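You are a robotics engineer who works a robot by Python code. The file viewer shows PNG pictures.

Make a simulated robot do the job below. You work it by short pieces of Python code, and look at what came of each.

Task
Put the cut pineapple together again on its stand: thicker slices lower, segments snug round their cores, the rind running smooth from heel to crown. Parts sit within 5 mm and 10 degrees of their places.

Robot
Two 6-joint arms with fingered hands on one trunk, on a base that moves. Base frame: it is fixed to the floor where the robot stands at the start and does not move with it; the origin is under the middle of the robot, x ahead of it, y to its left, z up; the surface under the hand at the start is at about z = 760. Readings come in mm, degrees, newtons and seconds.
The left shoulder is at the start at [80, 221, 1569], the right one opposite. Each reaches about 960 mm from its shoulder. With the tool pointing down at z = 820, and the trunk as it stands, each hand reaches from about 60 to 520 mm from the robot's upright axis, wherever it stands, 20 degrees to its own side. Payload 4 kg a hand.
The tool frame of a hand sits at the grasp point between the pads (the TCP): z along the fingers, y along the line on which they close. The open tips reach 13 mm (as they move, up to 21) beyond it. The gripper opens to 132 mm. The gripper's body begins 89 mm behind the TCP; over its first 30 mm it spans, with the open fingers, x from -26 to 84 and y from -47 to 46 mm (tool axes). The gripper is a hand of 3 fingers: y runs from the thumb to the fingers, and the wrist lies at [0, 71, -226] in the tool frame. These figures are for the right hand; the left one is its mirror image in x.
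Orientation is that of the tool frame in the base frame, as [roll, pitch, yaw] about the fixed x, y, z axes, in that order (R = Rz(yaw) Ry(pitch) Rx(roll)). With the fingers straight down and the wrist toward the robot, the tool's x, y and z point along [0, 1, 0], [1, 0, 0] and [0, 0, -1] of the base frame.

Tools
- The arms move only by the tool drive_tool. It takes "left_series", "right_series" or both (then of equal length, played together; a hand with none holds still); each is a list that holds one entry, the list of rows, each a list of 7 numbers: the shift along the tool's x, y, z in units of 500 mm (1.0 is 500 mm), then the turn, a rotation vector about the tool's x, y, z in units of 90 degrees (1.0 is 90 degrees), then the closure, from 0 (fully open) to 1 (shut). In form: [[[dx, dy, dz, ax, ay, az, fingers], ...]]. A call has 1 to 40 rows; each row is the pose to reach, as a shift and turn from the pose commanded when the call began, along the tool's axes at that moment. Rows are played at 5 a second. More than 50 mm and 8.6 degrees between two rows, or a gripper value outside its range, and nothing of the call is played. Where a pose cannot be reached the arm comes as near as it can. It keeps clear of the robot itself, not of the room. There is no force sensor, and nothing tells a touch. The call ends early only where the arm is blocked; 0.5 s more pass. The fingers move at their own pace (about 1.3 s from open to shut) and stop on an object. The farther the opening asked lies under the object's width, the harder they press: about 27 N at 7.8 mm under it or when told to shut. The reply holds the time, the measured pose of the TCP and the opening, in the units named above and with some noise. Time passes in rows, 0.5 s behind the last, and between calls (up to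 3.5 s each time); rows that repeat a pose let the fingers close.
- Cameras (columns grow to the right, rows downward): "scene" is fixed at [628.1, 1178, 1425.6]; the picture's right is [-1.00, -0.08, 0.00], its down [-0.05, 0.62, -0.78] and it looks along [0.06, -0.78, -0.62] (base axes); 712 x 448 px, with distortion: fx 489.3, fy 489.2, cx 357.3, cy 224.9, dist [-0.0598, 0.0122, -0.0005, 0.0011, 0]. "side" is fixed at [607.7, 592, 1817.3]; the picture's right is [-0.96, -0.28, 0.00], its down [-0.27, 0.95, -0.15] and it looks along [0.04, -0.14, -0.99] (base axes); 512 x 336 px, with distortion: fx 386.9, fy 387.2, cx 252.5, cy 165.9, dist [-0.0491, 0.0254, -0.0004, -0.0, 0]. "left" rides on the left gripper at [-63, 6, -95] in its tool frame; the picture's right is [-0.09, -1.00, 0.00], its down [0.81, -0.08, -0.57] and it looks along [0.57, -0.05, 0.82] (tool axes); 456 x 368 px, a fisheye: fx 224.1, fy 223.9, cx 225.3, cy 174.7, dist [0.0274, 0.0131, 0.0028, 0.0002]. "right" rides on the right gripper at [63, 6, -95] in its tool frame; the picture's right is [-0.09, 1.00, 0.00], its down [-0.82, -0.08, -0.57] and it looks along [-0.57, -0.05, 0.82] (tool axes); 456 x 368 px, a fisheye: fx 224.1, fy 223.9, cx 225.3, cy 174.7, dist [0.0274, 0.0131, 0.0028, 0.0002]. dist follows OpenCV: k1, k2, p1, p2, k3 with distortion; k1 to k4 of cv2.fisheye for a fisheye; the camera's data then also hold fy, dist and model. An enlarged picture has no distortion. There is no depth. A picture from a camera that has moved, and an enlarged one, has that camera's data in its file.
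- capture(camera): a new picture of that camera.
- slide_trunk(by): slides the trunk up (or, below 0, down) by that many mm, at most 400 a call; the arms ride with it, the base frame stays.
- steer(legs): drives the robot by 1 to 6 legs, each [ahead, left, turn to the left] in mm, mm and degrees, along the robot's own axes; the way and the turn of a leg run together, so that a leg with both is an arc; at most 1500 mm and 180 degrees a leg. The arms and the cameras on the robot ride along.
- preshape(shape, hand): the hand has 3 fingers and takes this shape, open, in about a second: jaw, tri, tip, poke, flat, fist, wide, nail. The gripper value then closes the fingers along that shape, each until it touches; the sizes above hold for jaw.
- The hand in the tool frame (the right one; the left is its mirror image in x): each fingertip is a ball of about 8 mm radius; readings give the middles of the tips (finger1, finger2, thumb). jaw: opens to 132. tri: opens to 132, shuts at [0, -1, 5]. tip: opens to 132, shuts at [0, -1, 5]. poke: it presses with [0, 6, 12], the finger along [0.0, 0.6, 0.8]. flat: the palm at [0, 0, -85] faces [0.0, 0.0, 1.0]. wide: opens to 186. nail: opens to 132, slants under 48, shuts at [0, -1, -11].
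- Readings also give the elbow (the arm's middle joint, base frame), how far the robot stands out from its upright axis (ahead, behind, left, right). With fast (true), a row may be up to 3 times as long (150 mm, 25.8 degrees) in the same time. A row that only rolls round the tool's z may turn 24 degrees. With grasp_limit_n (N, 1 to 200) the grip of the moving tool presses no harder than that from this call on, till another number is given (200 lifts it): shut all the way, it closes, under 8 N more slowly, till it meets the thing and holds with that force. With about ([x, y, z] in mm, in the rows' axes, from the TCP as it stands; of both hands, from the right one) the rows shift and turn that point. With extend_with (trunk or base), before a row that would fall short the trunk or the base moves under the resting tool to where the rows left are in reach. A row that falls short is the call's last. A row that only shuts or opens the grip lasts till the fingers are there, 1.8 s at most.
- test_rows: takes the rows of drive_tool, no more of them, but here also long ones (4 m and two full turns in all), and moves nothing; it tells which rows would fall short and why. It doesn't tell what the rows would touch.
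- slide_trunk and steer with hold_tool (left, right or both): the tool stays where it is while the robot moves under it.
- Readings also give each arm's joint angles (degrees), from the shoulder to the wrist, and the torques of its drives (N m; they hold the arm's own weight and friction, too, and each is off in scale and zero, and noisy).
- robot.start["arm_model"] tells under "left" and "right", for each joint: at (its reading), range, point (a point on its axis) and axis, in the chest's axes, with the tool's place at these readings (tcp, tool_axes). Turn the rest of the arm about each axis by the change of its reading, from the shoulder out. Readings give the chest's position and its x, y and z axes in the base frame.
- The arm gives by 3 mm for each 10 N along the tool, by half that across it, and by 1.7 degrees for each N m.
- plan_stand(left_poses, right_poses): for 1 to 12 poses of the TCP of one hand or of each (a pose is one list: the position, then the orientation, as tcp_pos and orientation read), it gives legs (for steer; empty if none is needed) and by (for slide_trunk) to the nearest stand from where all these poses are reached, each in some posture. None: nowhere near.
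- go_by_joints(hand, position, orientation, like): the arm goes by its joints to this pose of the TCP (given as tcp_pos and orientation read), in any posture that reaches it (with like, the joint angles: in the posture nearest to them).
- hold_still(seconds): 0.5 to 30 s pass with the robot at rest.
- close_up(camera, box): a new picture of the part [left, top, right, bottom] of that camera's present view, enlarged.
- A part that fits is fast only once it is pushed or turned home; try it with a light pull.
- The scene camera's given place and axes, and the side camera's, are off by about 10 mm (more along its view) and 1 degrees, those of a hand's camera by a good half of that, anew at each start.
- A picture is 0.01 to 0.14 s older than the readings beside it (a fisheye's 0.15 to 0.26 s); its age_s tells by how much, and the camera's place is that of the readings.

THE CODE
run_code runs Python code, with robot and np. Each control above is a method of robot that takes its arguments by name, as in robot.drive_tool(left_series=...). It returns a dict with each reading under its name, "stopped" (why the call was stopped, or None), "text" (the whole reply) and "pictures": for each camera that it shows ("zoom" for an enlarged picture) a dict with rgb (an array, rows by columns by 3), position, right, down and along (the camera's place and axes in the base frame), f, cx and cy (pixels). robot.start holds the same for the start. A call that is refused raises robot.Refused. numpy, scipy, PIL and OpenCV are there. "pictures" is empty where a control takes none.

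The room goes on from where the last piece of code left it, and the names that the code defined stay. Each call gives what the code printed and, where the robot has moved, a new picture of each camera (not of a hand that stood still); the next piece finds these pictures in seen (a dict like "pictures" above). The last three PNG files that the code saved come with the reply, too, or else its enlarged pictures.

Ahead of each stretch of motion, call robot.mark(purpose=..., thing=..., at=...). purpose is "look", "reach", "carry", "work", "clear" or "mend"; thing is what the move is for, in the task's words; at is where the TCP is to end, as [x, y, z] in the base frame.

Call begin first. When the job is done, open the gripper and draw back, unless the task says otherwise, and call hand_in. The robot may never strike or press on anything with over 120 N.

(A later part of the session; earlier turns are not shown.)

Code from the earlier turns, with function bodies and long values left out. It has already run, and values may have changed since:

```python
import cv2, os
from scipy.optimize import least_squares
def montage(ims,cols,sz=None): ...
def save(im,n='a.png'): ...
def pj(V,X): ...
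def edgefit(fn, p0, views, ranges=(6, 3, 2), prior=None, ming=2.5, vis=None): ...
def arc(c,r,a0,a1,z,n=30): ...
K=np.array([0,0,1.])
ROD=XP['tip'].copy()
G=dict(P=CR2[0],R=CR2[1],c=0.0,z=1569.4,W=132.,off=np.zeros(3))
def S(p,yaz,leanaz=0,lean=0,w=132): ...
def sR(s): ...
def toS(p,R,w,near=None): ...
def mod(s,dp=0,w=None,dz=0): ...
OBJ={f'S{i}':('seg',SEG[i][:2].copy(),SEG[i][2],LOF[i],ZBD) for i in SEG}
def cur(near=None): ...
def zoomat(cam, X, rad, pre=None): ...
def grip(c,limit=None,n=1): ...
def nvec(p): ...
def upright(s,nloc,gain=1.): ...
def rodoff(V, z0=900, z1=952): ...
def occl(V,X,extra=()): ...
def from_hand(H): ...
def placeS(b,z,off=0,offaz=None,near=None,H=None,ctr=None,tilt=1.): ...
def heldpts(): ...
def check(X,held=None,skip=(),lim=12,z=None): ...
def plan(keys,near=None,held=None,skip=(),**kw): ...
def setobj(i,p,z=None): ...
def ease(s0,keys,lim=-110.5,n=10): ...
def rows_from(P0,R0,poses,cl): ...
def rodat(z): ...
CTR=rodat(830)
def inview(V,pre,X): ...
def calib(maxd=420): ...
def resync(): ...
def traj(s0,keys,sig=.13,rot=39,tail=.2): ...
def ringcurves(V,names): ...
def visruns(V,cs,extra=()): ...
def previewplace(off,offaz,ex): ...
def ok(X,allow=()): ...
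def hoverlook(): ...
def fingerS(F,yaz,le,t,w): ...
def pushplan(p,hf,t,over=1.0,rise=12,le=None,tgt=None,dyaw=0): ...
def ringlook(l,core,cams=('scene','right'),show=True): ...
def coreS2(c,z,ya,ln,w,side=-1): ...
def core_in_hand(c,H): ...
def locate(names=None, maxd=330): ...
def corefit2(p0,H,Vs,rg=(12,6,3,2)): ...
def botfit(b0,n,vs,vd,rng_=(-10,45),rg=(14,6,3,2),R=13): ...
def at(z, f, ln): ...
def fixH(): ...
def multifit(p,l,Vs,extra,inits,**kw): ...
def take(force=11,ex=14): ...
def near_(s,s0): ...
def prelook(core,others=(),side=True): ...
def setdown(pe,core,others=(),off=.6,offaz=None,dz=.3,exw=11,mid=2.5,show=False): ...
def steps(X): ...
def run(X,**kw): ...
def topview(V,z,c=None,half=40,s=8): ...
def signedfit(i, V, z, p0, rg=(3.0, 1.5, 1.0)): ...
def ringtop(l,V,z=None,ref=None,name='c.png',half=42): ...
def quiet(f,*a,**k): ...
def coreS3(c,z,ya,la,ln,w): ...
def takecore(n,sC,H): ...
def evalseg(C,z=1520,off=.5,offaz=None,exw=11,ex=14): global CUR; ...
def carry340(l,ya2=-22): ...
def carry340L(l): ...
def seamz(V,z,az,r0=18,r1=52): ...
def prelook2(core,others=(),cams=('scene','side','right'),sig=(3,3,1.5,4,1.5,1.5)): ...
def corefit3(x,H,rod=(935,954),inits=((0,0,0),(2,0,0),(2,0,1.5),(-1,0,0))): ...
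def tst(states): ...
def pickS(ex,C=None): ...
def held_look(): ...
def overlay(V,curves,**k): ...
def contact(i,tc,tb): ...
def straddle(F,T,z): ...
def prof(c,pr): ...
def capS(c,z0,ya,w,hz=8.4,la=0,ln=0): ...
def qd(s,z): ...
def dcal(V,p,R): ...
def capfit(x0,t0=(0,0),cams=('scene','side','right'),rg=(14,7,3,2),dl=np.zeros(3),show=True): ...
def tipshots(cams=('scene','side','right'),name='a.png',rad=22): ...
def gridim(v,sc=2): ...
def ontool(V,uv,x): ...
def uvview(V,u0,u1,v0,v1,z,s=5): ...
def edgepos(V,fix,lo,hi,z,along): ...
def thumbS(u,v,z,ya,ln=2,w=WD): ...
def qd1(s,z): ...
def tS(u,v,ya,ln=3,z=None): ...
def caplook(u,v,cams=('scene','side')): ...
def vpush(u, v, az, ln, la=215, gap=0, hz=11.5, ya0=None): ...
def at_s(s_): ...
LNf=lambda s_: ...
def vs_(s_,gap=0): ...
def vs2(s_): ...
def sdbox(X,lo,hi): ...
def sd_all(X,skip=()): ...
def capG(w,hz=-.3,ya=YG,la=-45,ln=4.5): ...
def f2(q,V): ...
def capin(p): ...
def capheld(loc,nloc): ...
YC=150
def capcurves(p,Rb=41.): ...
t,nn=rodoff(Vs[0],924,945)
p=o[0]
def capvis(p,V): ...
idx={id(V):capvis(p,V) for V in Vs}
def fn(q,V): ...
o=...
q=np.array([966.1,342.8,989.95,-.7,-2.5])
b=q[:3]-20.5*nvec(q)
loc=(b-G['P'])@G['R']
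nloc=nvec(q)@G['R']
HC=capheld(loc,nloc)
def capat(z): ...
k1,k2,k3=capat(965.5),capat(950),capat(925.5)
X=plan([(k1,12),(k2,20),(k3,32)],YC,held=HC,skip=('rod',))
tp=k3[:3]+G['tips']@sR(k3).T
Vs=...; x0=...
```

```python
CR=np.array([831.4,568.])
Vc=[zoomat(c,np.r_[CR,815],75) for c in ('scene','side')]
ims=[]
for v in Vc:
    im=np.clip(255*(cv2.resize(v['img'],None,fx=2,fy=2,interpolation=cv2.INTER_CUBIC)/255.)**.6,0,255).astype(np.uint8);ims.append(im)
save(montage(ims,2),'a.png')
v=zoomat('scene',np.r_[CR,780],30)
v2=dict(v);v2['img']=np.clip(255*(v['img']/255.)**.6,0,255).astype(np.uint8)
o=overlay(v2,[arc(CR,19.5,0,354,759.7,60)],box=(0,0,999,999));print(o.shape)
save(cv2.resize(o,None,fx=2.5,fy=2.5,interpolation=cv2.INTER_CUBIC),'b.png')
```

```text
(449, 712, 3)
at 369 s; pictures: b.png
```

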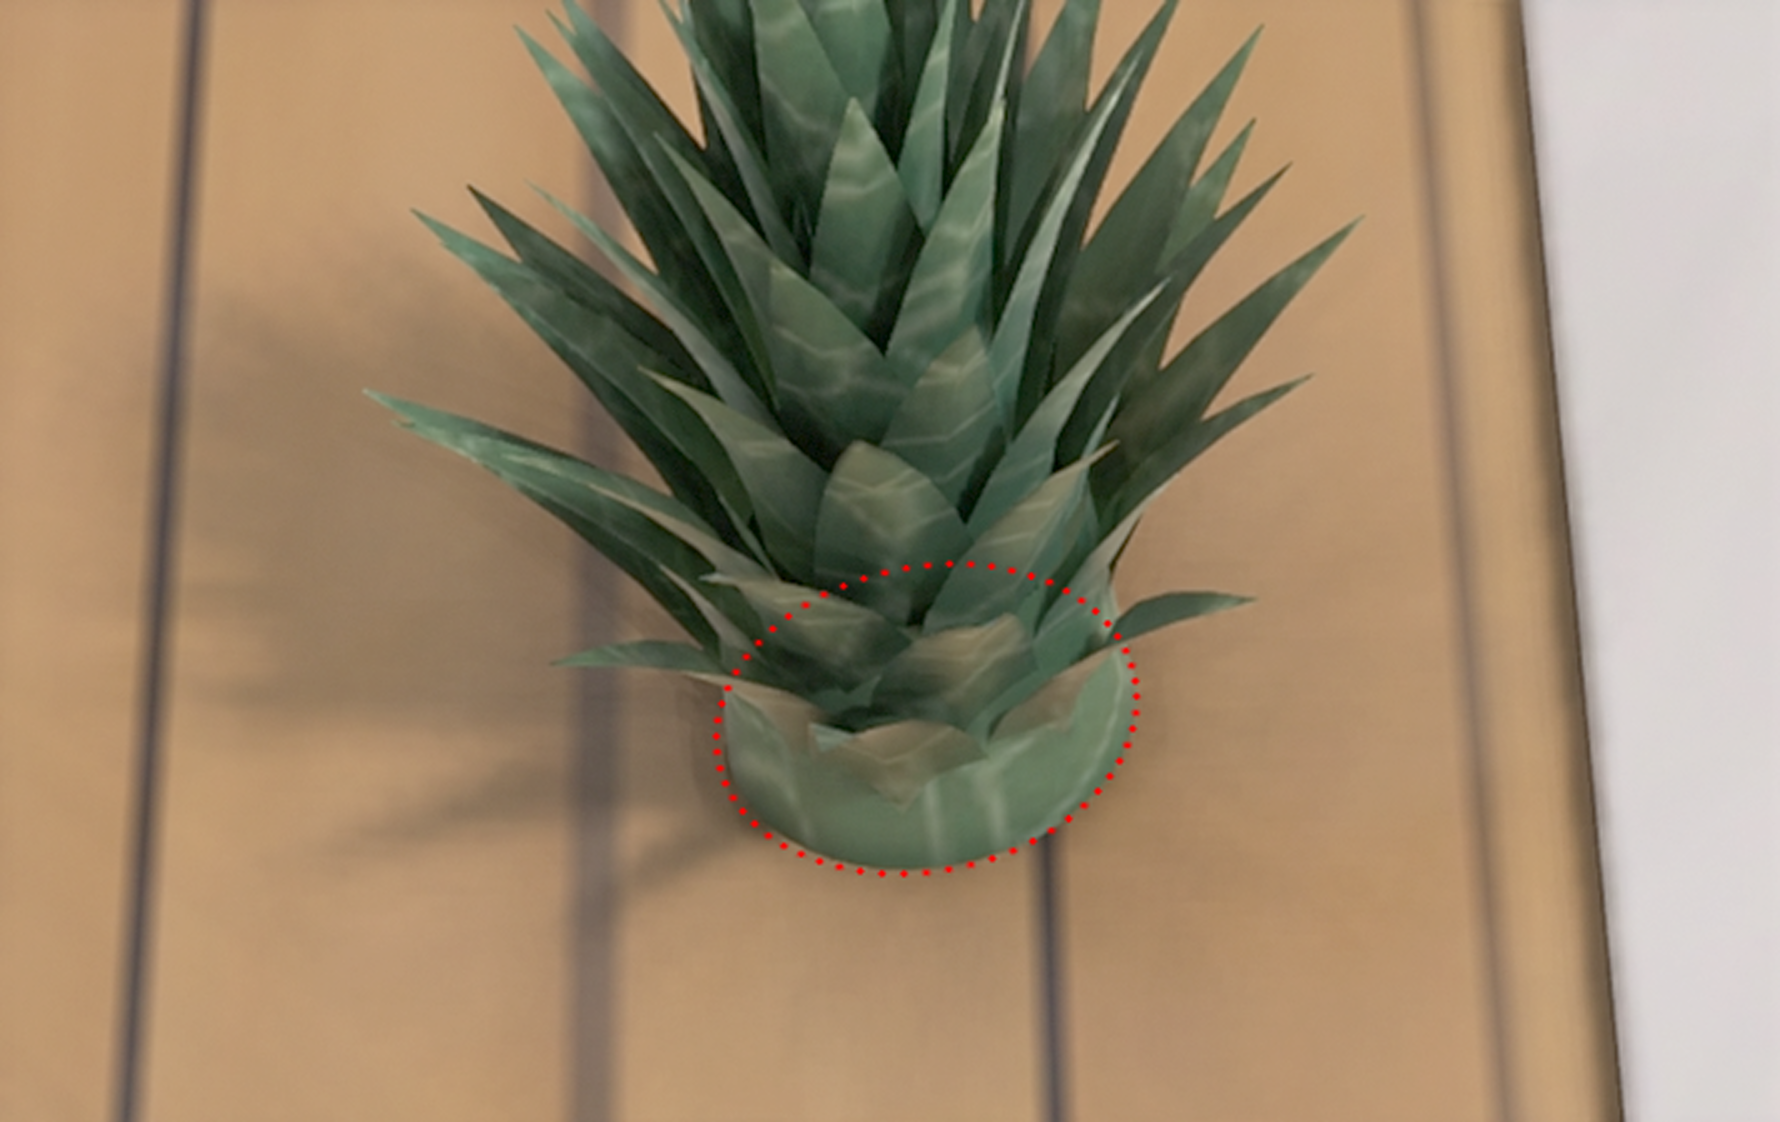

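View /workdir/runs/start0/a.png

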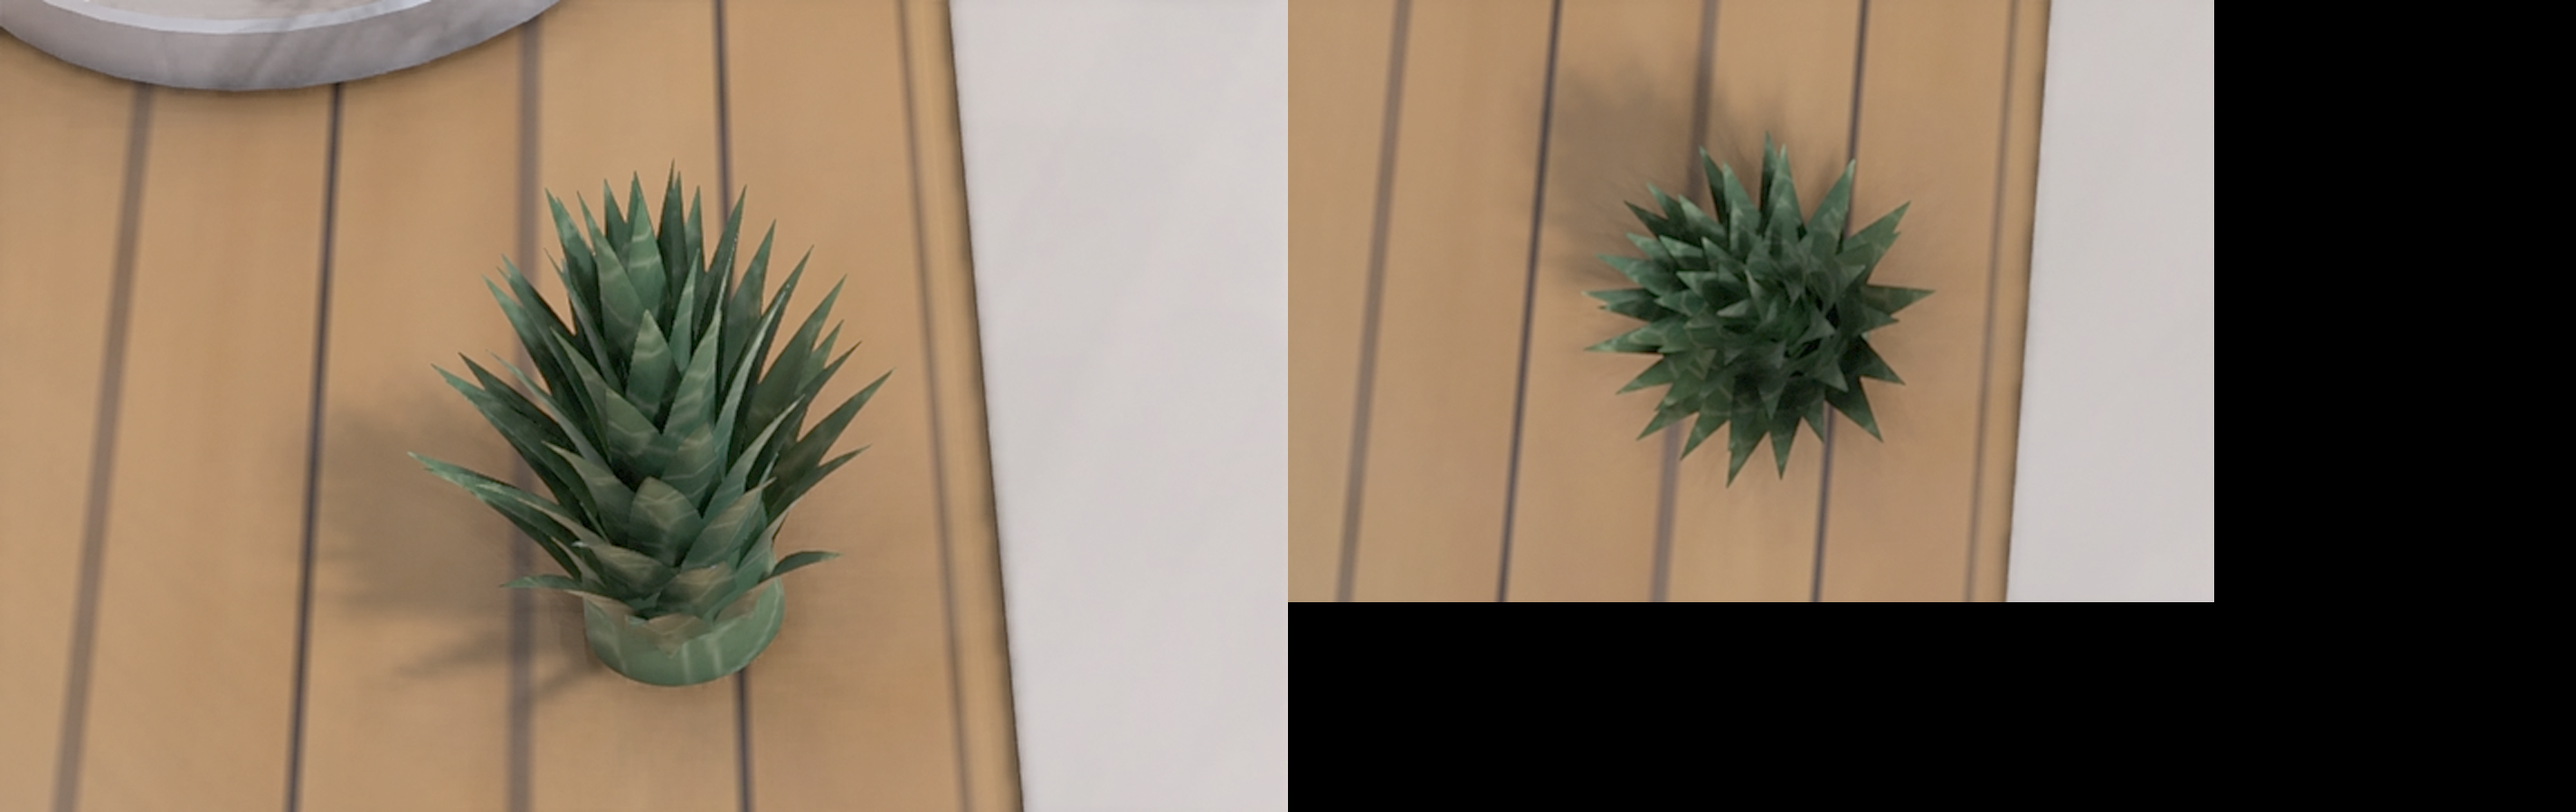

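```python
v=zoomat('scene',np.r_[CR,780],30)
az=np.degrees(np.arctan2(*(v['p'][:2]-CR)[::-1])); print(az)
def foot(q,V):
    an=np.radians(az+np.linspace(-80,80,41));return [np.c_[q[0]+q[2]*np.cos(an),q[1]+q[2]*np.sin(an),np.full(41,759.7)]]
v2=dict(v);v2['img']=np.clip(255*(v['img']/255.)**.6,0,255).astype(np.uint8);v2.pop('sm',None)
o=edgefit(foot,[*CR,19.2],[v2],ranges=(8,4,2),ming=1.5);print(o)
CR=o[0][:2].copy();RS=o[0][2]
for ya in (130,150,170,189):
    print(ya,[qd(S(np.r_[CR,z],ya,0,0,0),1501) for z in (803,900)],qd(S(np.r_[ROD[:2],1012],ya,0,0,0),1501))
vs=Vc[0];o_=overlay(vs,[np.c_[np.full(13,CR[0]),np.full(13,CR[1]),np.arange(759.7,880,10)]]+[arc(CR,r_,0,350,z_,36) for r_,z_ in((RS,759.7),(43,812),(16,876))],box=(0,0,999,999))
o2=overlay(Vc[1],[arc(CR,r_,0,350,z_,36) for r_,z_ in((43,812),(16,876))],box=(0,0,999,999))
save(montage([np.clip(255*(cv2.resize(i,None,fx=1.6,fy=1.6,interpolation=cv2.INTER_CUBIC).clip(0,255)/255.)**.6,0,255).astype(np.uint8) for i in (o_,o2)],2),'a.png')
```

```text
108.28143702392175
(array([830.93, 568.03,  18.98]), np.float64(0.22146243596476617), 44)
130 [([36, 28, 41, -42, -73, -77], 698), ([36, 21, 68, -40, -89, -91], 636)] ([66, 18, 92, -34, -87, -127], 553)
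150 [([37, 22, 51, -42, -63, -95], 680), ([37, 17, 75, -38, -77, -108], 617)] ([68, 15, 96, -23, -78, -145], 537)
170 [([38, 17, 57, -37, -51, -116], 666), ([38, 13, 79, -31, -66, -128], 601)] ([71, 14, 98, -9, -73, -167], 528)
189 [([41, 15, 61, -25, -41, -141], 656), ([41, 11, 82, -19, -58, -150], 590)] ([74, 13, 98, 5, -72, 172], 527)
at 369 s; pictures: none, as the robot has not moved
```

View /workdir/runs/start0/a.png

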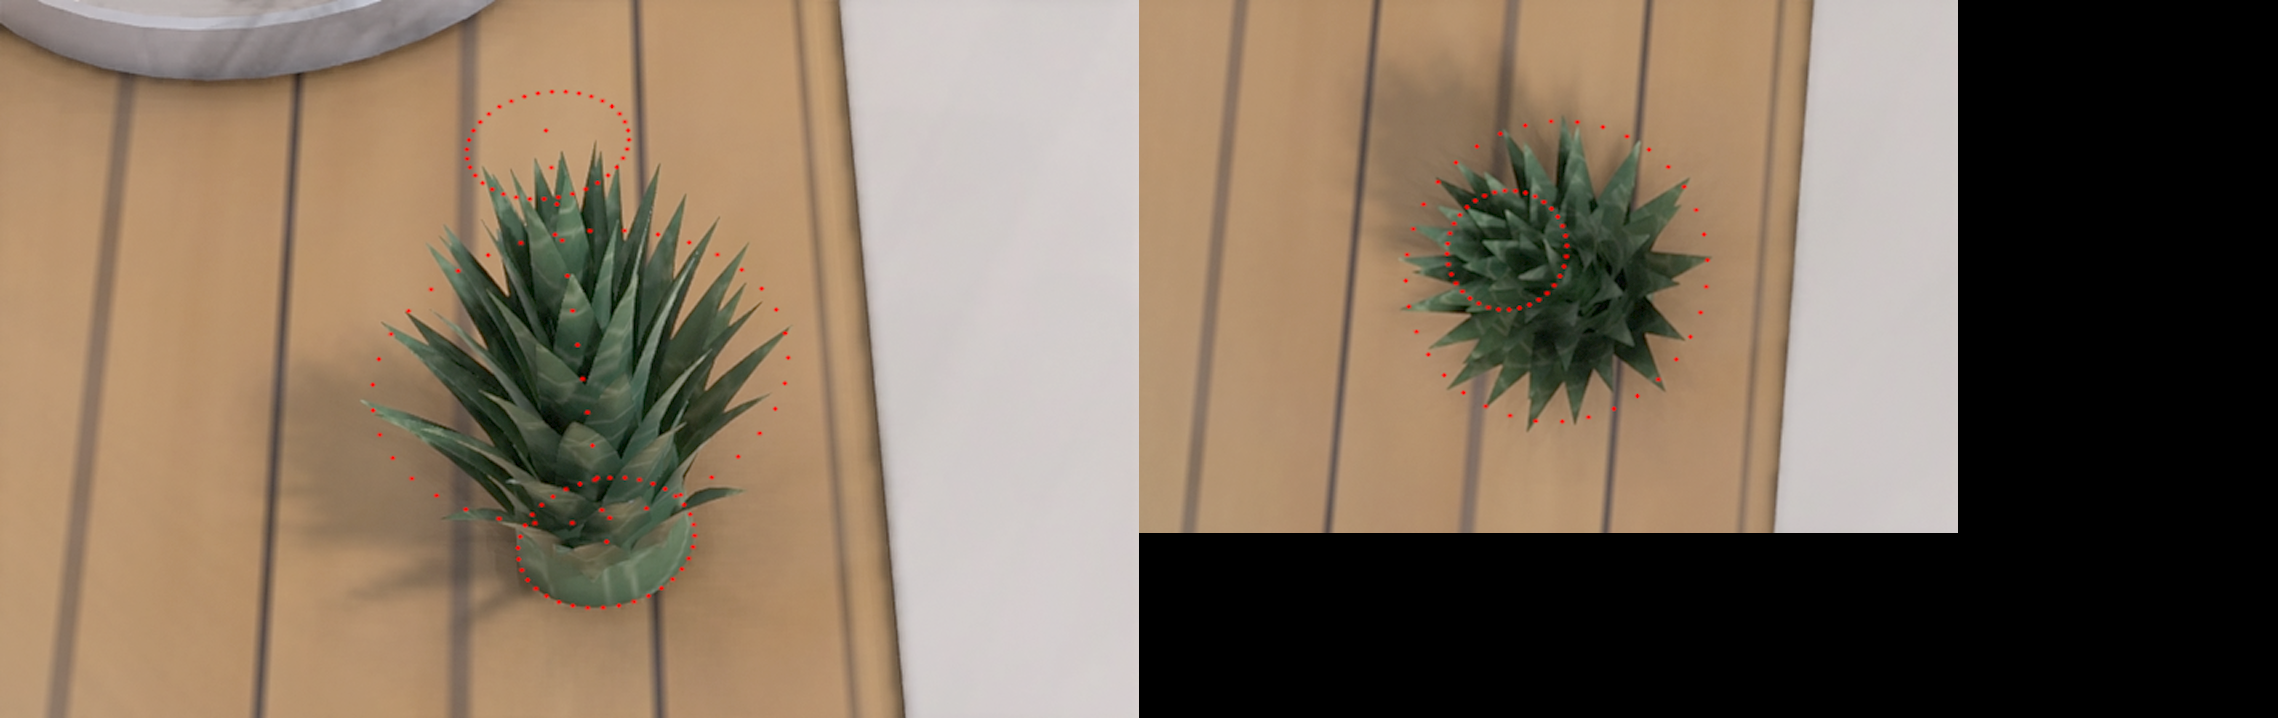

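```python
for n in ('crown','crown1','crown2'):
    o=list(OBJ[n]);o[1]=CR.copy();OBJ[n]=tuple(o)
OBJ['crown2']=('rnd',CR.copy(),830,872,42,16)
OBJ['cap']=('rnd',rodat(930)[:2],919.2,939.7,41,20)
YK=158
s0=cur(YC);s0[6]=74.
hold_save=G['hold'];G['hold']=0
k1=mod(s0,w=84,dz=-.5);k2=mod(s0,w=104,dz=1)
k3=S(np.r_[rodat(961)[:2],992],YC,60,5,118)
dirn=np.r_[CR-ROD[:2],0];dirn/=np.linalg.norm(dirn)
k4=S(np.r_[ROD[:2],992]+dirn*70,YC+2,60,3,124)
k5=S(np.r_[CR,915]-dirn*18,YK,0,0,124)
k6=S(np.r_[CR,870],YK,0,0,124)
k7=S(np.r_[CR,806],YK,0,0,124)
XA,XdA=traj(s0,[(k1,2),(k2,20),(k3,130),(k4,200),(k5,220),(k6,140),(k7,90)],sig=.14)
print(len(XA));G['nearplan']=check(XdA[6:],lim=20);print(XA.round(0))
```

```text
20
 near: {'S1': (1.6, 'f1tip', 0.0), 'S5': (19.5, 'f2tip', 0.03), 'S7': (-1.0, 'thtip', 0.0), 'S10': (-2.1, 'f2tip', 0.0), 'cap': (-0.2, 'thtip', 0.0), 'crown2': (10.1, 'thlink', 0.95), 'crown1': (11.9, 'thlink', 0.99), 'crown': (14.8, 'thtip', 0.99)}
 q [  37.   13.   55.  -41.  -79. -143.  549.] [  66.   19.   93.  -28.  -59. -103.  672.] unreach 0
[[966. 344. 931. 150.   5.   7.  75.]
 [966. 344. 931. 150.   5.   7.  80.]
 [966. 344. 932. 150.   4.   7.  91.]
 [966. 344. 942. 150.   4.   7. 103.]
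 [965. 344. 963. 150.   3.   6. 111.]
 [961. 351. 983. 150.   3.   5. 117.]
 [947. 375. 990. 151.   2.   4. 121.]
 [928. 407. 986. 152.   2.   3. 123.]
 [907. 441. 972. 154.   1.   2. 124.]
 [887. 476. 955. 155.   1.   1. 124.]
 [866. 510. 937. 156.   0.   1. 124.]
 [848. 540. 918. 157.   0.   0. 124.]
 [837. 558. 895. 158.   0.   0. 124.]
 [832. 566. 872. 158.   0.   0. 124.]
 [831. 568. 852. 158.   0.   0. 124.]
 [831. 568. 834. 158.   0.   0. 124.]
 [831. 568. 818. 158.   0.   0. 124.]
 [831. 568. 808. 158.   0.   0. 124.]
 [831. 568. 806. 158.   0.   0. 124.]
 [831. 568. 806. 158.   0.   0. 124.]]
at 369 s; pictures: none, as the robot has not moved
```

```python
k3=S(np.r_[rodat(961)[:2],986]+dirn*10,YC,60,5,118)
XA,XdA=traj(s0,[(k1,2),(k2,20),(mod(k3,dp=-dirn*10,dz=-14),130),(k3,130)],sig=.13)
print(len(XA));G['nearplan']=check(XdA[6:],lim=20)
if ok(XA):
    robot.mark(purpose='clear',thing='top slice (cap) of the pineapple',at=[float(x) for x in k3[:3]])
    r=run(XA)
    pcap,Vs=capfit(np.r_[rodat(940)[:2],939.7],rg=(8,4,2))
    print('cap vs rod',pcap[:2]-rodat(940)[:2])
```

```text
8
 near: {'S1': (1.6, 'f1tip', 0.0), 'S5': (19.5, 'f2tip', 0.06), 'S7': (-0.9, 'thtip', 0.0), 'S10': (-2.0, 'f2tip', 0.0), 'cap': (-0.1, 'thtip', 0.0)}
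 q [  65.   16.   79.  -32.  -77. -143.  560.] [  66.   17.   90.  -28.  -70. -140.  600.] unreach 0
NOT RUN {'S10': (-2.0, 'f2tip', 0.0)}
at 369 s; pictures: none, as the robot has not moved
```

```python
if ok(XA,allow=('S10',)):
    robot.mark(purpose='clear',thing='top slice (cap) of the pineapple',at=[float(x) for x in k3[:3]])
    r=run(XA)
    pcap,Vs=capfit(np.r_[rodat(940)[:2],939.7],rg=(8,4,2))
    print('cap vs rod',pcap[:2]-rodat(940)[:2])
```

```text
stopped None t 371.3 cam-cmd [ 0.89 -1.27 -0.83] [-0.01 -0.04 -0.27] read-cmd [-0.2   0.71 -0.2 ] w 119.1 trunk 1501.1
  tips [[12.2, 66.6, 6.1], [-12.0, 66.5, 6.1], [-0.5, -67.4, 3.9]] q [65.7, 16.2, 0.0, 90.2, -28.0, -77.1, -143.3]
cap top (array([966.18, 345.14, 938.6 ,  -1.27,  -0.08]), np.float64(0.2878269751994835), 138)
cap vs rod [0.38 1.25]
at 371 s; pictures: scene, right, side
```

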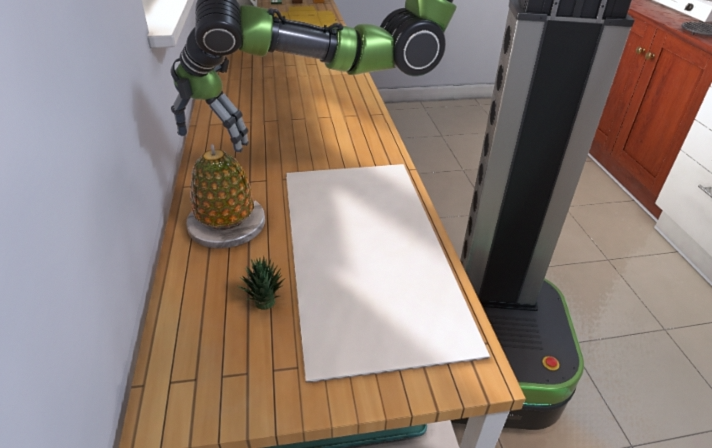

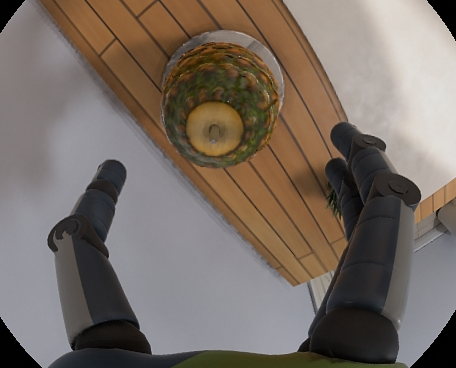

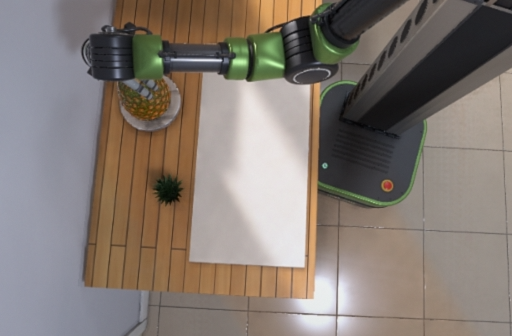

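```python
Vq=[zoomat('scene',np.r_[CTR[:2],905],65),zoomat('right',np.r_[CTR[:2],920],70)]
save(montage([np.clip(255*(cv2.resize(v['img'],None,fx=1.8,fy=1.8,interpolation=cv2.INTER_CUBIC)/255.)**.8,0,255).astype(np.uint8) for v in Vq],2),'a.png')
CREF=[zoomat('scene',np.r_[CR,815],62),zoomat('side',np.r_[CR,815],55)]
CAPREF=Vq[0]
```

```text
at 371 s; pictures: none, as the robot has not moved
```

View /workdir/runs/start0/a.png

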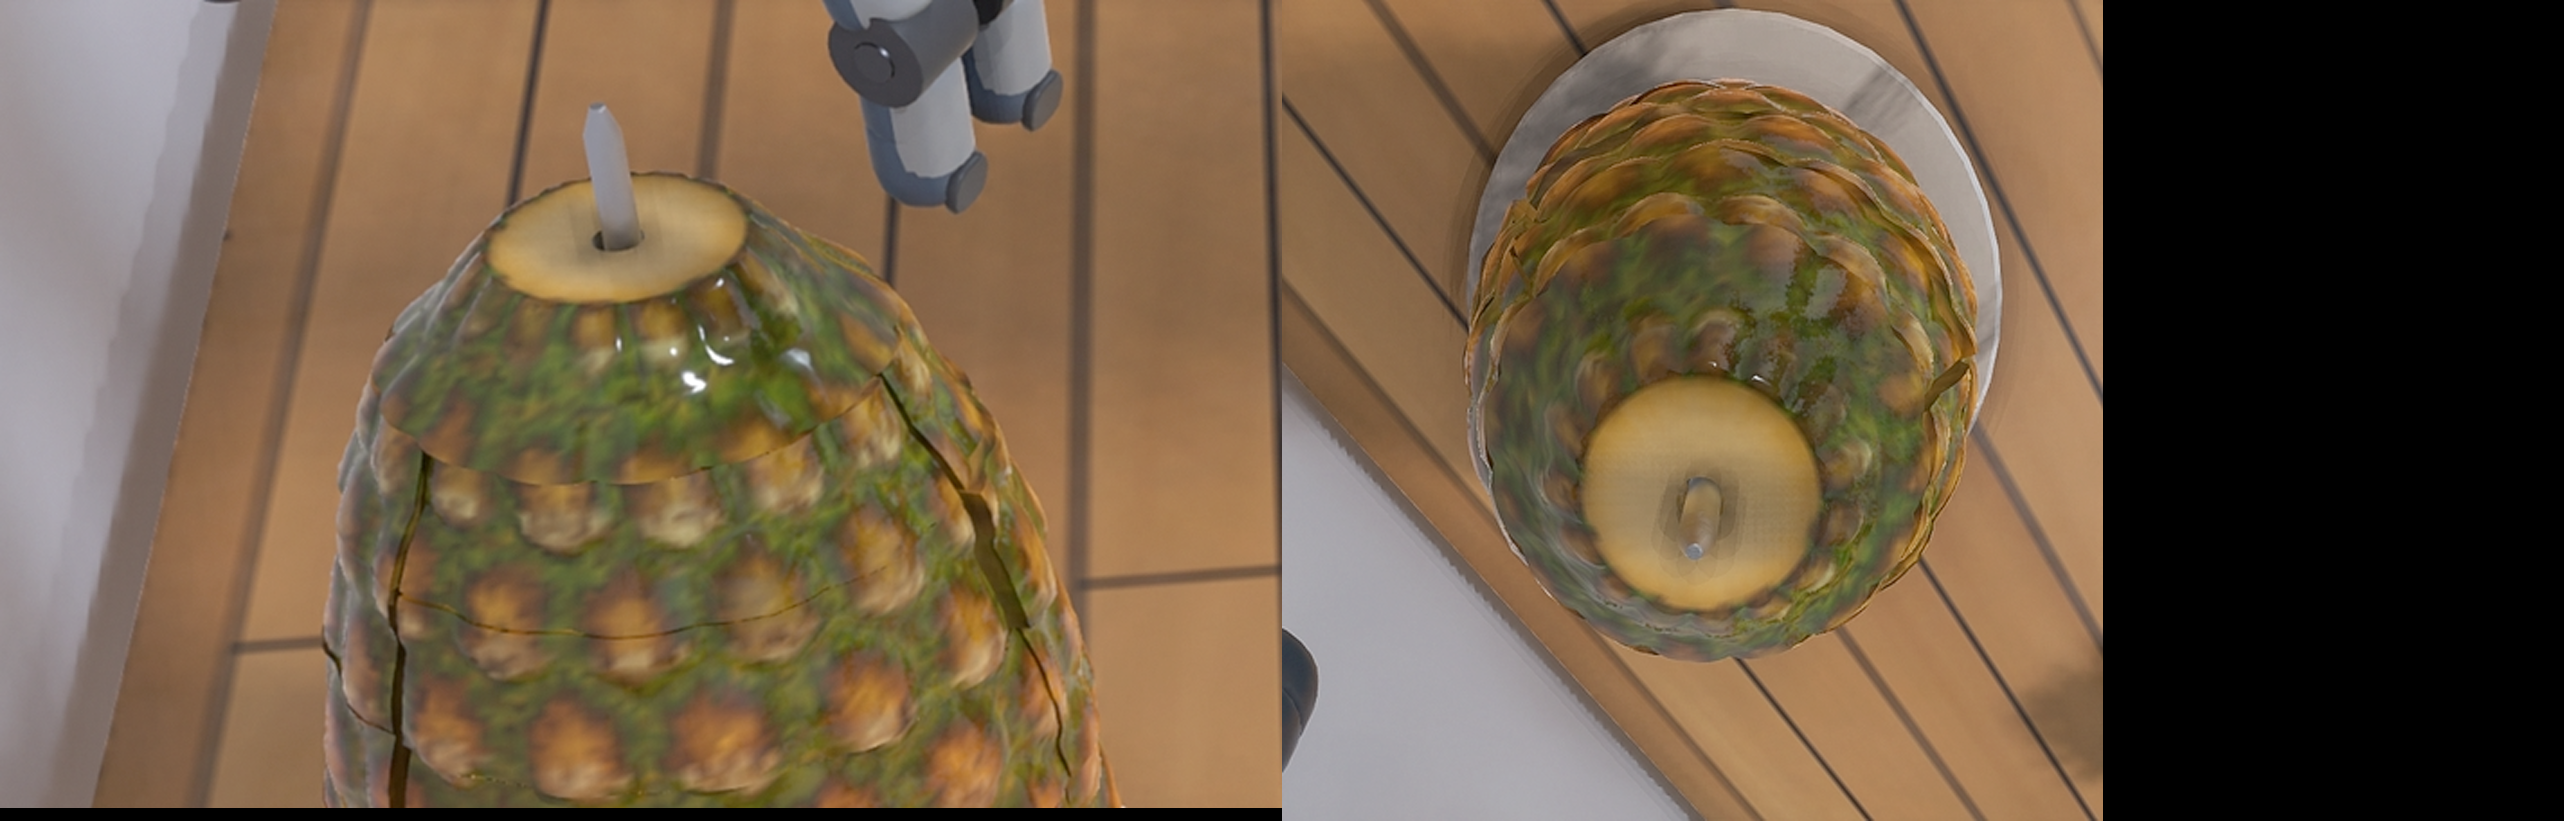

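```python
OBJ['cap']=('rnd',pcap[:2].copy(),918.6,939.2,41,20)
k4=S(np.r_[ROD[:2],988]+dirn*70,YC+2,60,3,124)
X=plan([(k4,200),(k5,220),(k6,140),(k7,90)],YC,sig=.15)
if ok(X):
    robot.mark(purpose='reach',thing='crown of the pineapple',at=[float(x) for x in k7[:3]])
    r=run(X)
    Vk=[zoomat('scene',np.r_[CR,825],85),zoomat('side',np.r_[CR,815],70),zoomat('right',np.r_[CR,825],70)]
    save(montage([np.clip(255*(cv2.resize(v['img'],None,fx=1.5,fy=1.5,interpolation=cv2.INTER_CUBIC)/255.)**.65,0,255).astype(np.uint8) for v in Vk],3),'a.png')
```

```text
rows 15
 near: {'crown2': (10.1, 'thlink', 0.93), 'crown1': (11.9, 'thlink', 0.99)}
 q [  37.   13.   55.  -41.  -79. -143.  551.] [  65.   19.   92.  -28.  -59. -103.  672.] unreach 0
stopped None t 374.6 cam-cmd [ 0.02 -1.91 -1.01] [ 0.15  0.24 -0.22] read-cmd [ 1.37  0.97 -0.6 ] w 124.6 trunk 1500.5
  tips [[12.2, 69.9, 4.9], [-12.2, 70.3, 6.1], [0.7, -71.1, 3.6]] q [37.9, 19.3, 0.0, 55.5, -39.9, -58.6, -104.2]
at 375 s; pictures: scene, right, side
```

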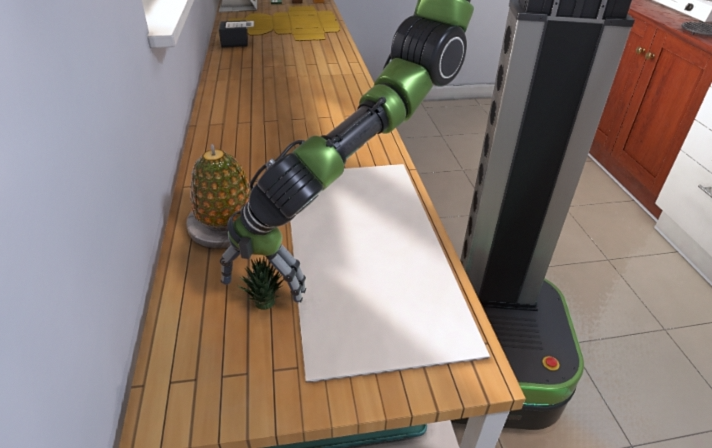

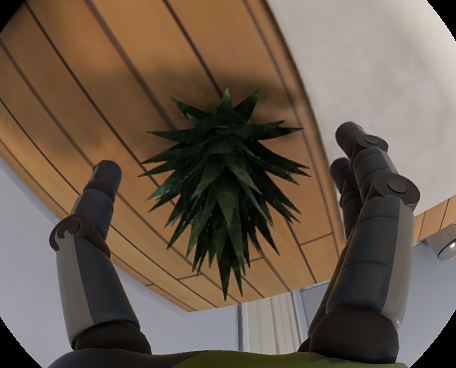

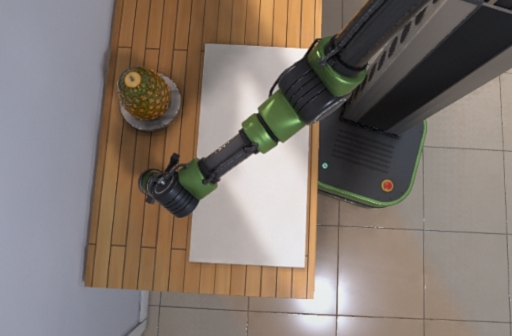

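View /workdir/runs/start0/a.png

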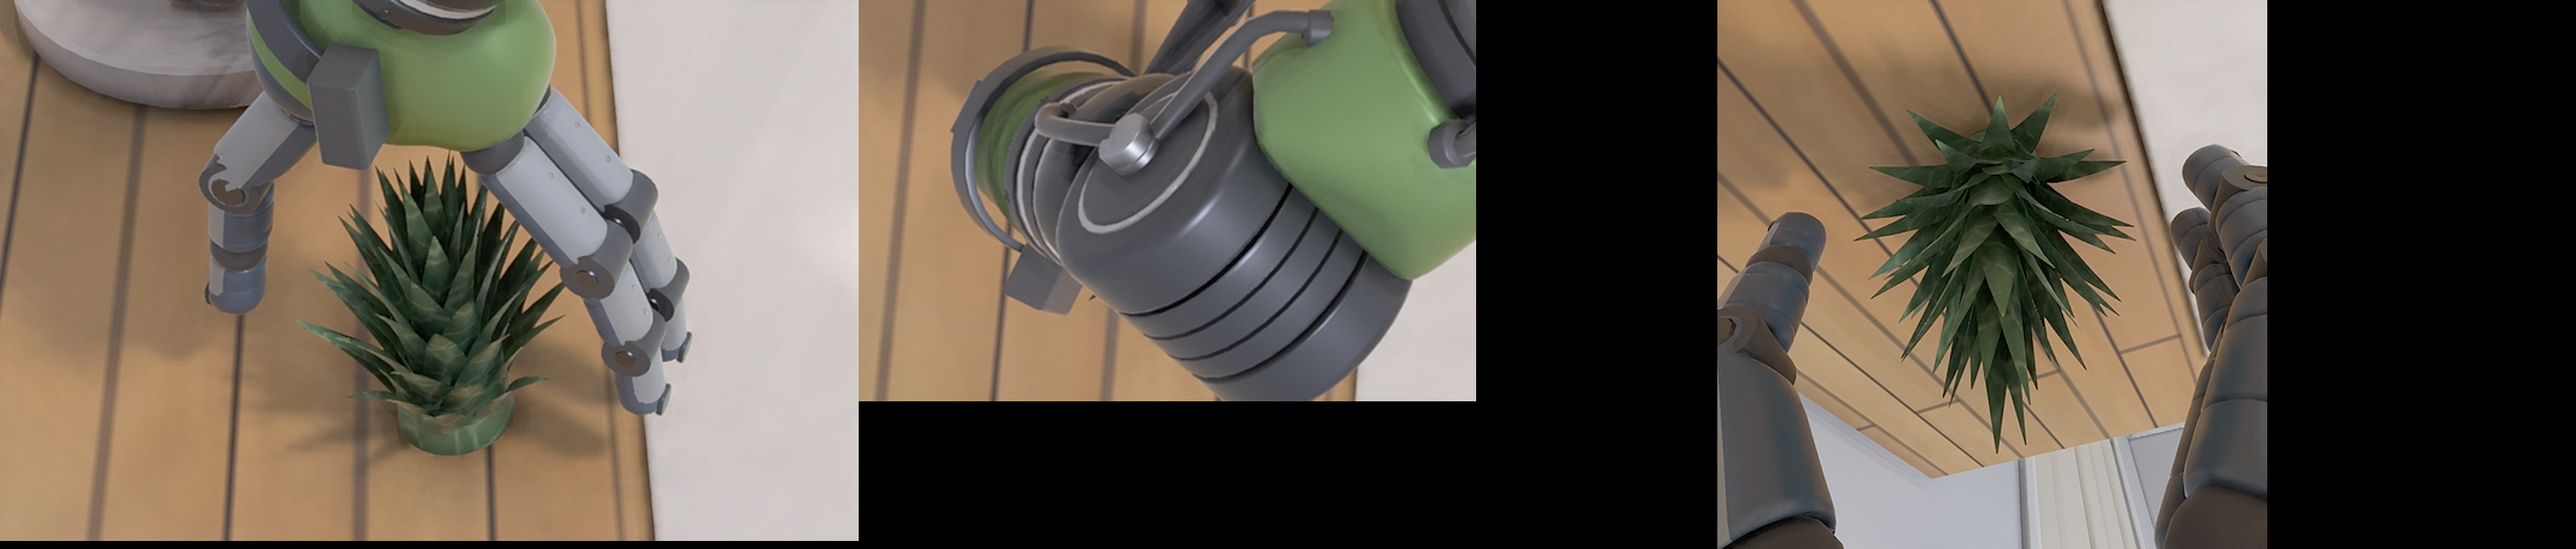

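```python
from scipy import ndimage as ndi
def leafmask(V,up=3):
    im=cv2.resize(V['img'],None,fx=up,fy=up,interpolation=cv2.INTER_CUBIC).astype(np.float32)
    im=cv2.GaussianBlur(im,(0,0),up*.5)
    R_,G_,B_=im[...,0],im[...,1],im[...,2]
    return im,(G_-.9*R_-.1*B_)
def leaftips(V,thr=None,up=3,k=14,box=None):
    im,g=leafmask(V,up);lum=im.sum(2)/3
    m=((g>-6)&(lum<120)&(im[...,1]>im[...,2]-1))|(lum<22)
    lab,n=ndi.label(m);sz=ndi.sum(m,lab,np.arange(1,n+1));m=ndi.binary_fill_holes(lab==1+sz.argmax())
    c=max(cv2.findContours(m.astype(np.uint8),cv2.RETR_EXTERNAL,cv2.CHAIN_APPROX_NONE)[0],key=len)[:,0].astype(float)
    a=np.roll(c,k,0)-c;b=np.roll(c,-k,0)-c;cs=(a*b).sum(1)/np.linalg.norm(a,axis=1)/np.maximum(np.linalg.norm(b,axis=1),1e-6)
    mid=(c+(a+b)/3).round().astype(int);inside=ndi.binary_dilation(m,iterations=1)[mid[:,1].clip(0,m.shape[0]-1),mid[:,0].clip(0,m.shape[1]-1)]
    cr=a[:,0]*b[:,1]-a[:,1]*b[:,0]
    pk=(cs==ndi.maximum_filter1d(cs,k+1,mode='wrap'))&(cs>.2)&(cr>=0)
    return (c[pk]+.5)/up-.5,m
HREF=zoomat('right',np.r_[CR,825],62)
TV=[CREF[0],CREF[1],HREF];TI=[];ims=[]
for V in TV:
    t,m=leaftips(V);TI.append(t);im=np.clip(255*(cv2.resize(V['img'],None,fx=3,fy=3,interpolation=cv2.INTER_CUBIC)/255.)**.65,0,255).astype(np.uint8)
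    for i,u in enumerate(t):
        uu=tuple(((u+.5)*3).astype(int));cv2.circle(im,uu,4,(255,0,0),1);cv2.putText(im,str(i),(uu[0]+4,uu[1]-4),0,.55,(0,0,255),2)
    c=(pj(V,np.r_[CR,822])*3).astype(int);im=np.pad(im,((600,600),(600,600),(0,0)))[c[1]+600-580:c[1]+600+580,c[0]+600-430:c[0]+600+430];ims.append(im);print(len(t))
save(montage(ims,3),'a.png')
```

```text
24
24
31
at 375 s; pictures: none, as the robot has not moved
```

View /workdir/runs/start0/a.png

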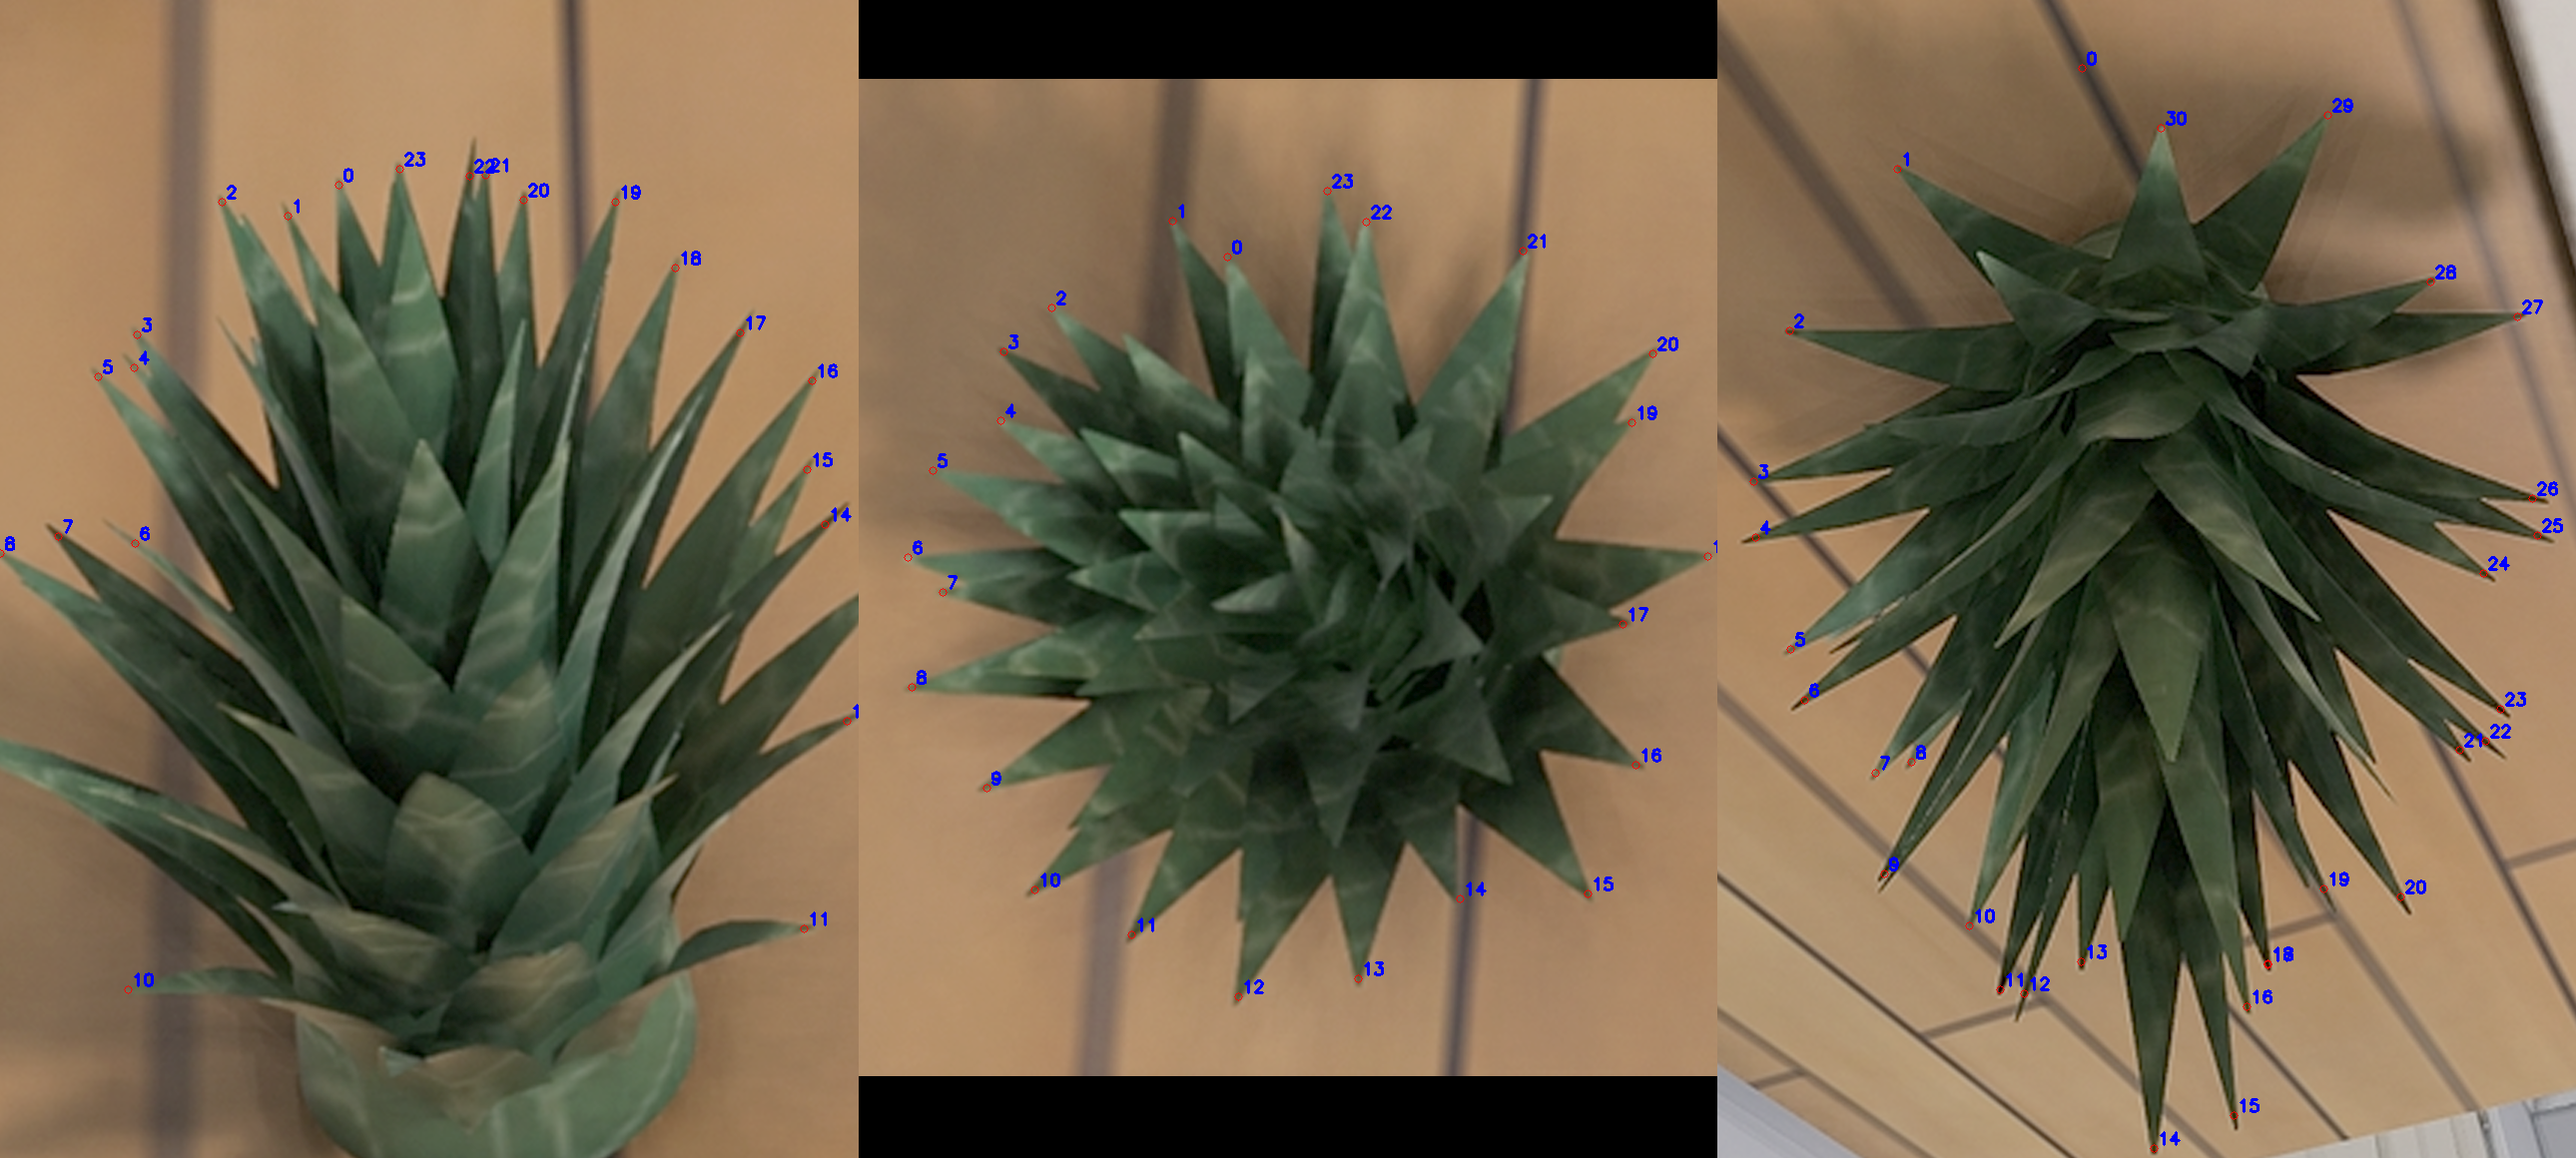

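```python
def rays(V,U):
    d=np.c_[(U-V['c'])/V['f'],np.ones(len(U))]@V['R'].T;return d/np.linalg.norm(d,axis=1)[:,None]
def tri(ps,ds):
    A=sum(np.eye(3)-np.outer(d,d) for d in ds);b=sum((np.eye(3)-np.outer(d,d))@p for p,d in zip(ps,ds));x=np.linalg.solve(A,b)
    return x,np.array([np.linalg.norm(np.cross(x-p,d)) for p,d in zip(ps,ds)])
RD=[rays(V,t) for V,t in zip(TV,TI)]
cand=[]
for i,a in enumerate(RD[0]):
    for j,b in enumerate(RD[1]):
        x,e=tri([TV[0]['p'],TV[1]['p']],[a,b]);rr=np.linalg.norm(x[:2]-CR)
        if e.sum()<2. and rr<50 and 770<x[2]<880 and rr>min(28,(872-x[2])*.5): cand.append((i,j,x,e.sum()))
C=np.array([c[2] for c in cand]);print(len(C))
best=[]
for dx in np.arange(-3,3.1,.5):
  for dy in np.arange(-3,3.1,.5):
    for dz in np.arange(-3,3.1,1):
        Q=C-(HREF['p']+[dx,dy,dz]);D=np.linalg.norm(np.cross(Q[:,None],RD[2][None]),axis=2);best.append((np.exp(-(D.min(1)/1.)**2).sum(),dx,dy,dz))
best.sort(reverse=True);print(np.array(best[:5]))
d=np.array(best[0][1:]);Q=C-(HREF['p']+d);D=np.linalg.norm(np.cross(Q[:,None],RD[2][None]),axis=2)
M=[(c[0],c[1],D[n].argmin()) for n,c in enumerate(cand) if D[n].min()<1.8]
def rs(d):
    o=[]
    for i,j,k in M:
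        ps=[TV[0]['p'],TV[1]['p'],HREF['p']+d];ds=[RD[0][i],RD[1][j],RD[2][k]];x,e=tri(ps,ds);o+=[np.cross(x-p,q) for p,q in zip(ps,ds)]
    return np.r_[np.concatenate(o),d*.1]
so=least_squares(rs,d,loss='cauchy',f_scale=.4);dH=so.x;print('hand offset',dH)
for i,j,k in M:
    x,e=tri([TV[0]['p'],TV[1]['p'],HREF['p']+dH],[RD[0][i],RD[1][j],RD[2][k]]);print(i,j,k,(x-np.r_[CR,759.7]).round(1),round(np.linalg.norm(x[:2]-CR),1),e.round(1))
print('crown axis in tool',(np.r_[CR,801]-G['P']-dH)@G['R'])
```

```text
27
[[ 6.91  0.5   0.5  -1.  ]
 [ 6.63  0.5   0.   -1.  ]
 [ 6.32  0.5   0.    0.  ]
 [ 6.31  1.    0.5  -1.  ]
 [ 6.29  1.    0.   -1.  ]]
hand offset [ 0.54  0.34 -0.97]
3 2 4 [ 31.6 -20.8  71.5] 37.8 [0.1 0.4 0.3]
5 4 6 [31.  -7.3 78.9] 31.8 [0.1 0.4 0.3]
7 3 3 [ 41.2 -15.7  49.9] 44.1 [0.8 0.1 0.8]
8 5 5 [40.9 -0.7 62. ] 40.9 [0.4 0.4 0.1]
11 15 24 [-37.6  23.2  43.4] 44.2 [0.3 0.5 0.4]
12 16 25 [-40.6   8.7  56.1] 41.5 [0.7 0.6 0.1]
13 18 27 [-40.7 -15.5  52.1] 43.6 [0.4 0.3 0.1]
14 17 26 [-36.9  -5.1  67.7] 37.3 [0.7 0.5 0.3]
15 20 29 [-26.7 -36.2  43.6] 44.9 [0.1 0.3 0.2]
16 19 28 [-30.8 -26.7  64.8] 40.8 [0.2 0.3 0.1]
crown axis in tool [0.42 0.48 4.03]
at 375 s; pictures: none, as the robot has not moved
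```

```python
MOD=np.array([tri([TV[0]['p'],TV[1]['p'],HREF['p']+dH],[RD[0][i],RD[1][j],RD[2][k]])[0]-np.r_[CR,759.7] for i,j,k in M])
P_ref,R_ref=G['P'].copy()+dH,G['R'].copy()
s=cur(YK);s[:3]+=G['R']@np.array([.3,-.9,0])
X=np.array([mod(s,w=112),mod(s,w=100),mod(s,w=0)])
r=run(X,grasp_limit_n=7)
for _ in range(3):
    w0=r['right_gripper_width'];r=grip(1.,7)
    if abs(r['right_gripper_width']-w0)<1.2: break
Vk=[zoomat('scene',np.r_[CR,815],62),zoomat('right',np.r_[CR,825],62)]
save(montage([np.clip(255*(cv2.resize(v['img'],None,fx=2,fy=2,interpolation=cv2.INTER_CUBIC)/255.)**.65,0,255).astype(np.uint8) for v in Vk],2),'a.png')
```

```text
stopped None t 378.6 cam-cmd [ 0.04 -1.61 -1.59] [ 0.07  0.25 -0.19] read-cmd [ 0.03  1.8  -0.6 ] w 43.8 trunk 1500.5
  tips [[12.1, 31.4, 6.7], [-12.2, 29.4, 4.8], [0.3, -30.2, 3.1]] q [37.9, 19.5, 0.0, 55.2, -39.9, -58.5, -104.2]
stopped None t 379.0 cam-cmd [ 0.07 -1.61 -1.69] [ 0.07  0.23 -0.2 ] read-cmd [ 0.03  1.8  -0.7 ] w 43.9 trunk 1500.5
  tips [[12.3, 30.1, 4.9], [-11.3, 29.1, 4.2], [0.3, -30.2, 3.1]] q [37.9, 19.5, 0.0, 55.2, -39.9, -58.5, -104.2]
at 379 s; pictures: scene, right, side
```

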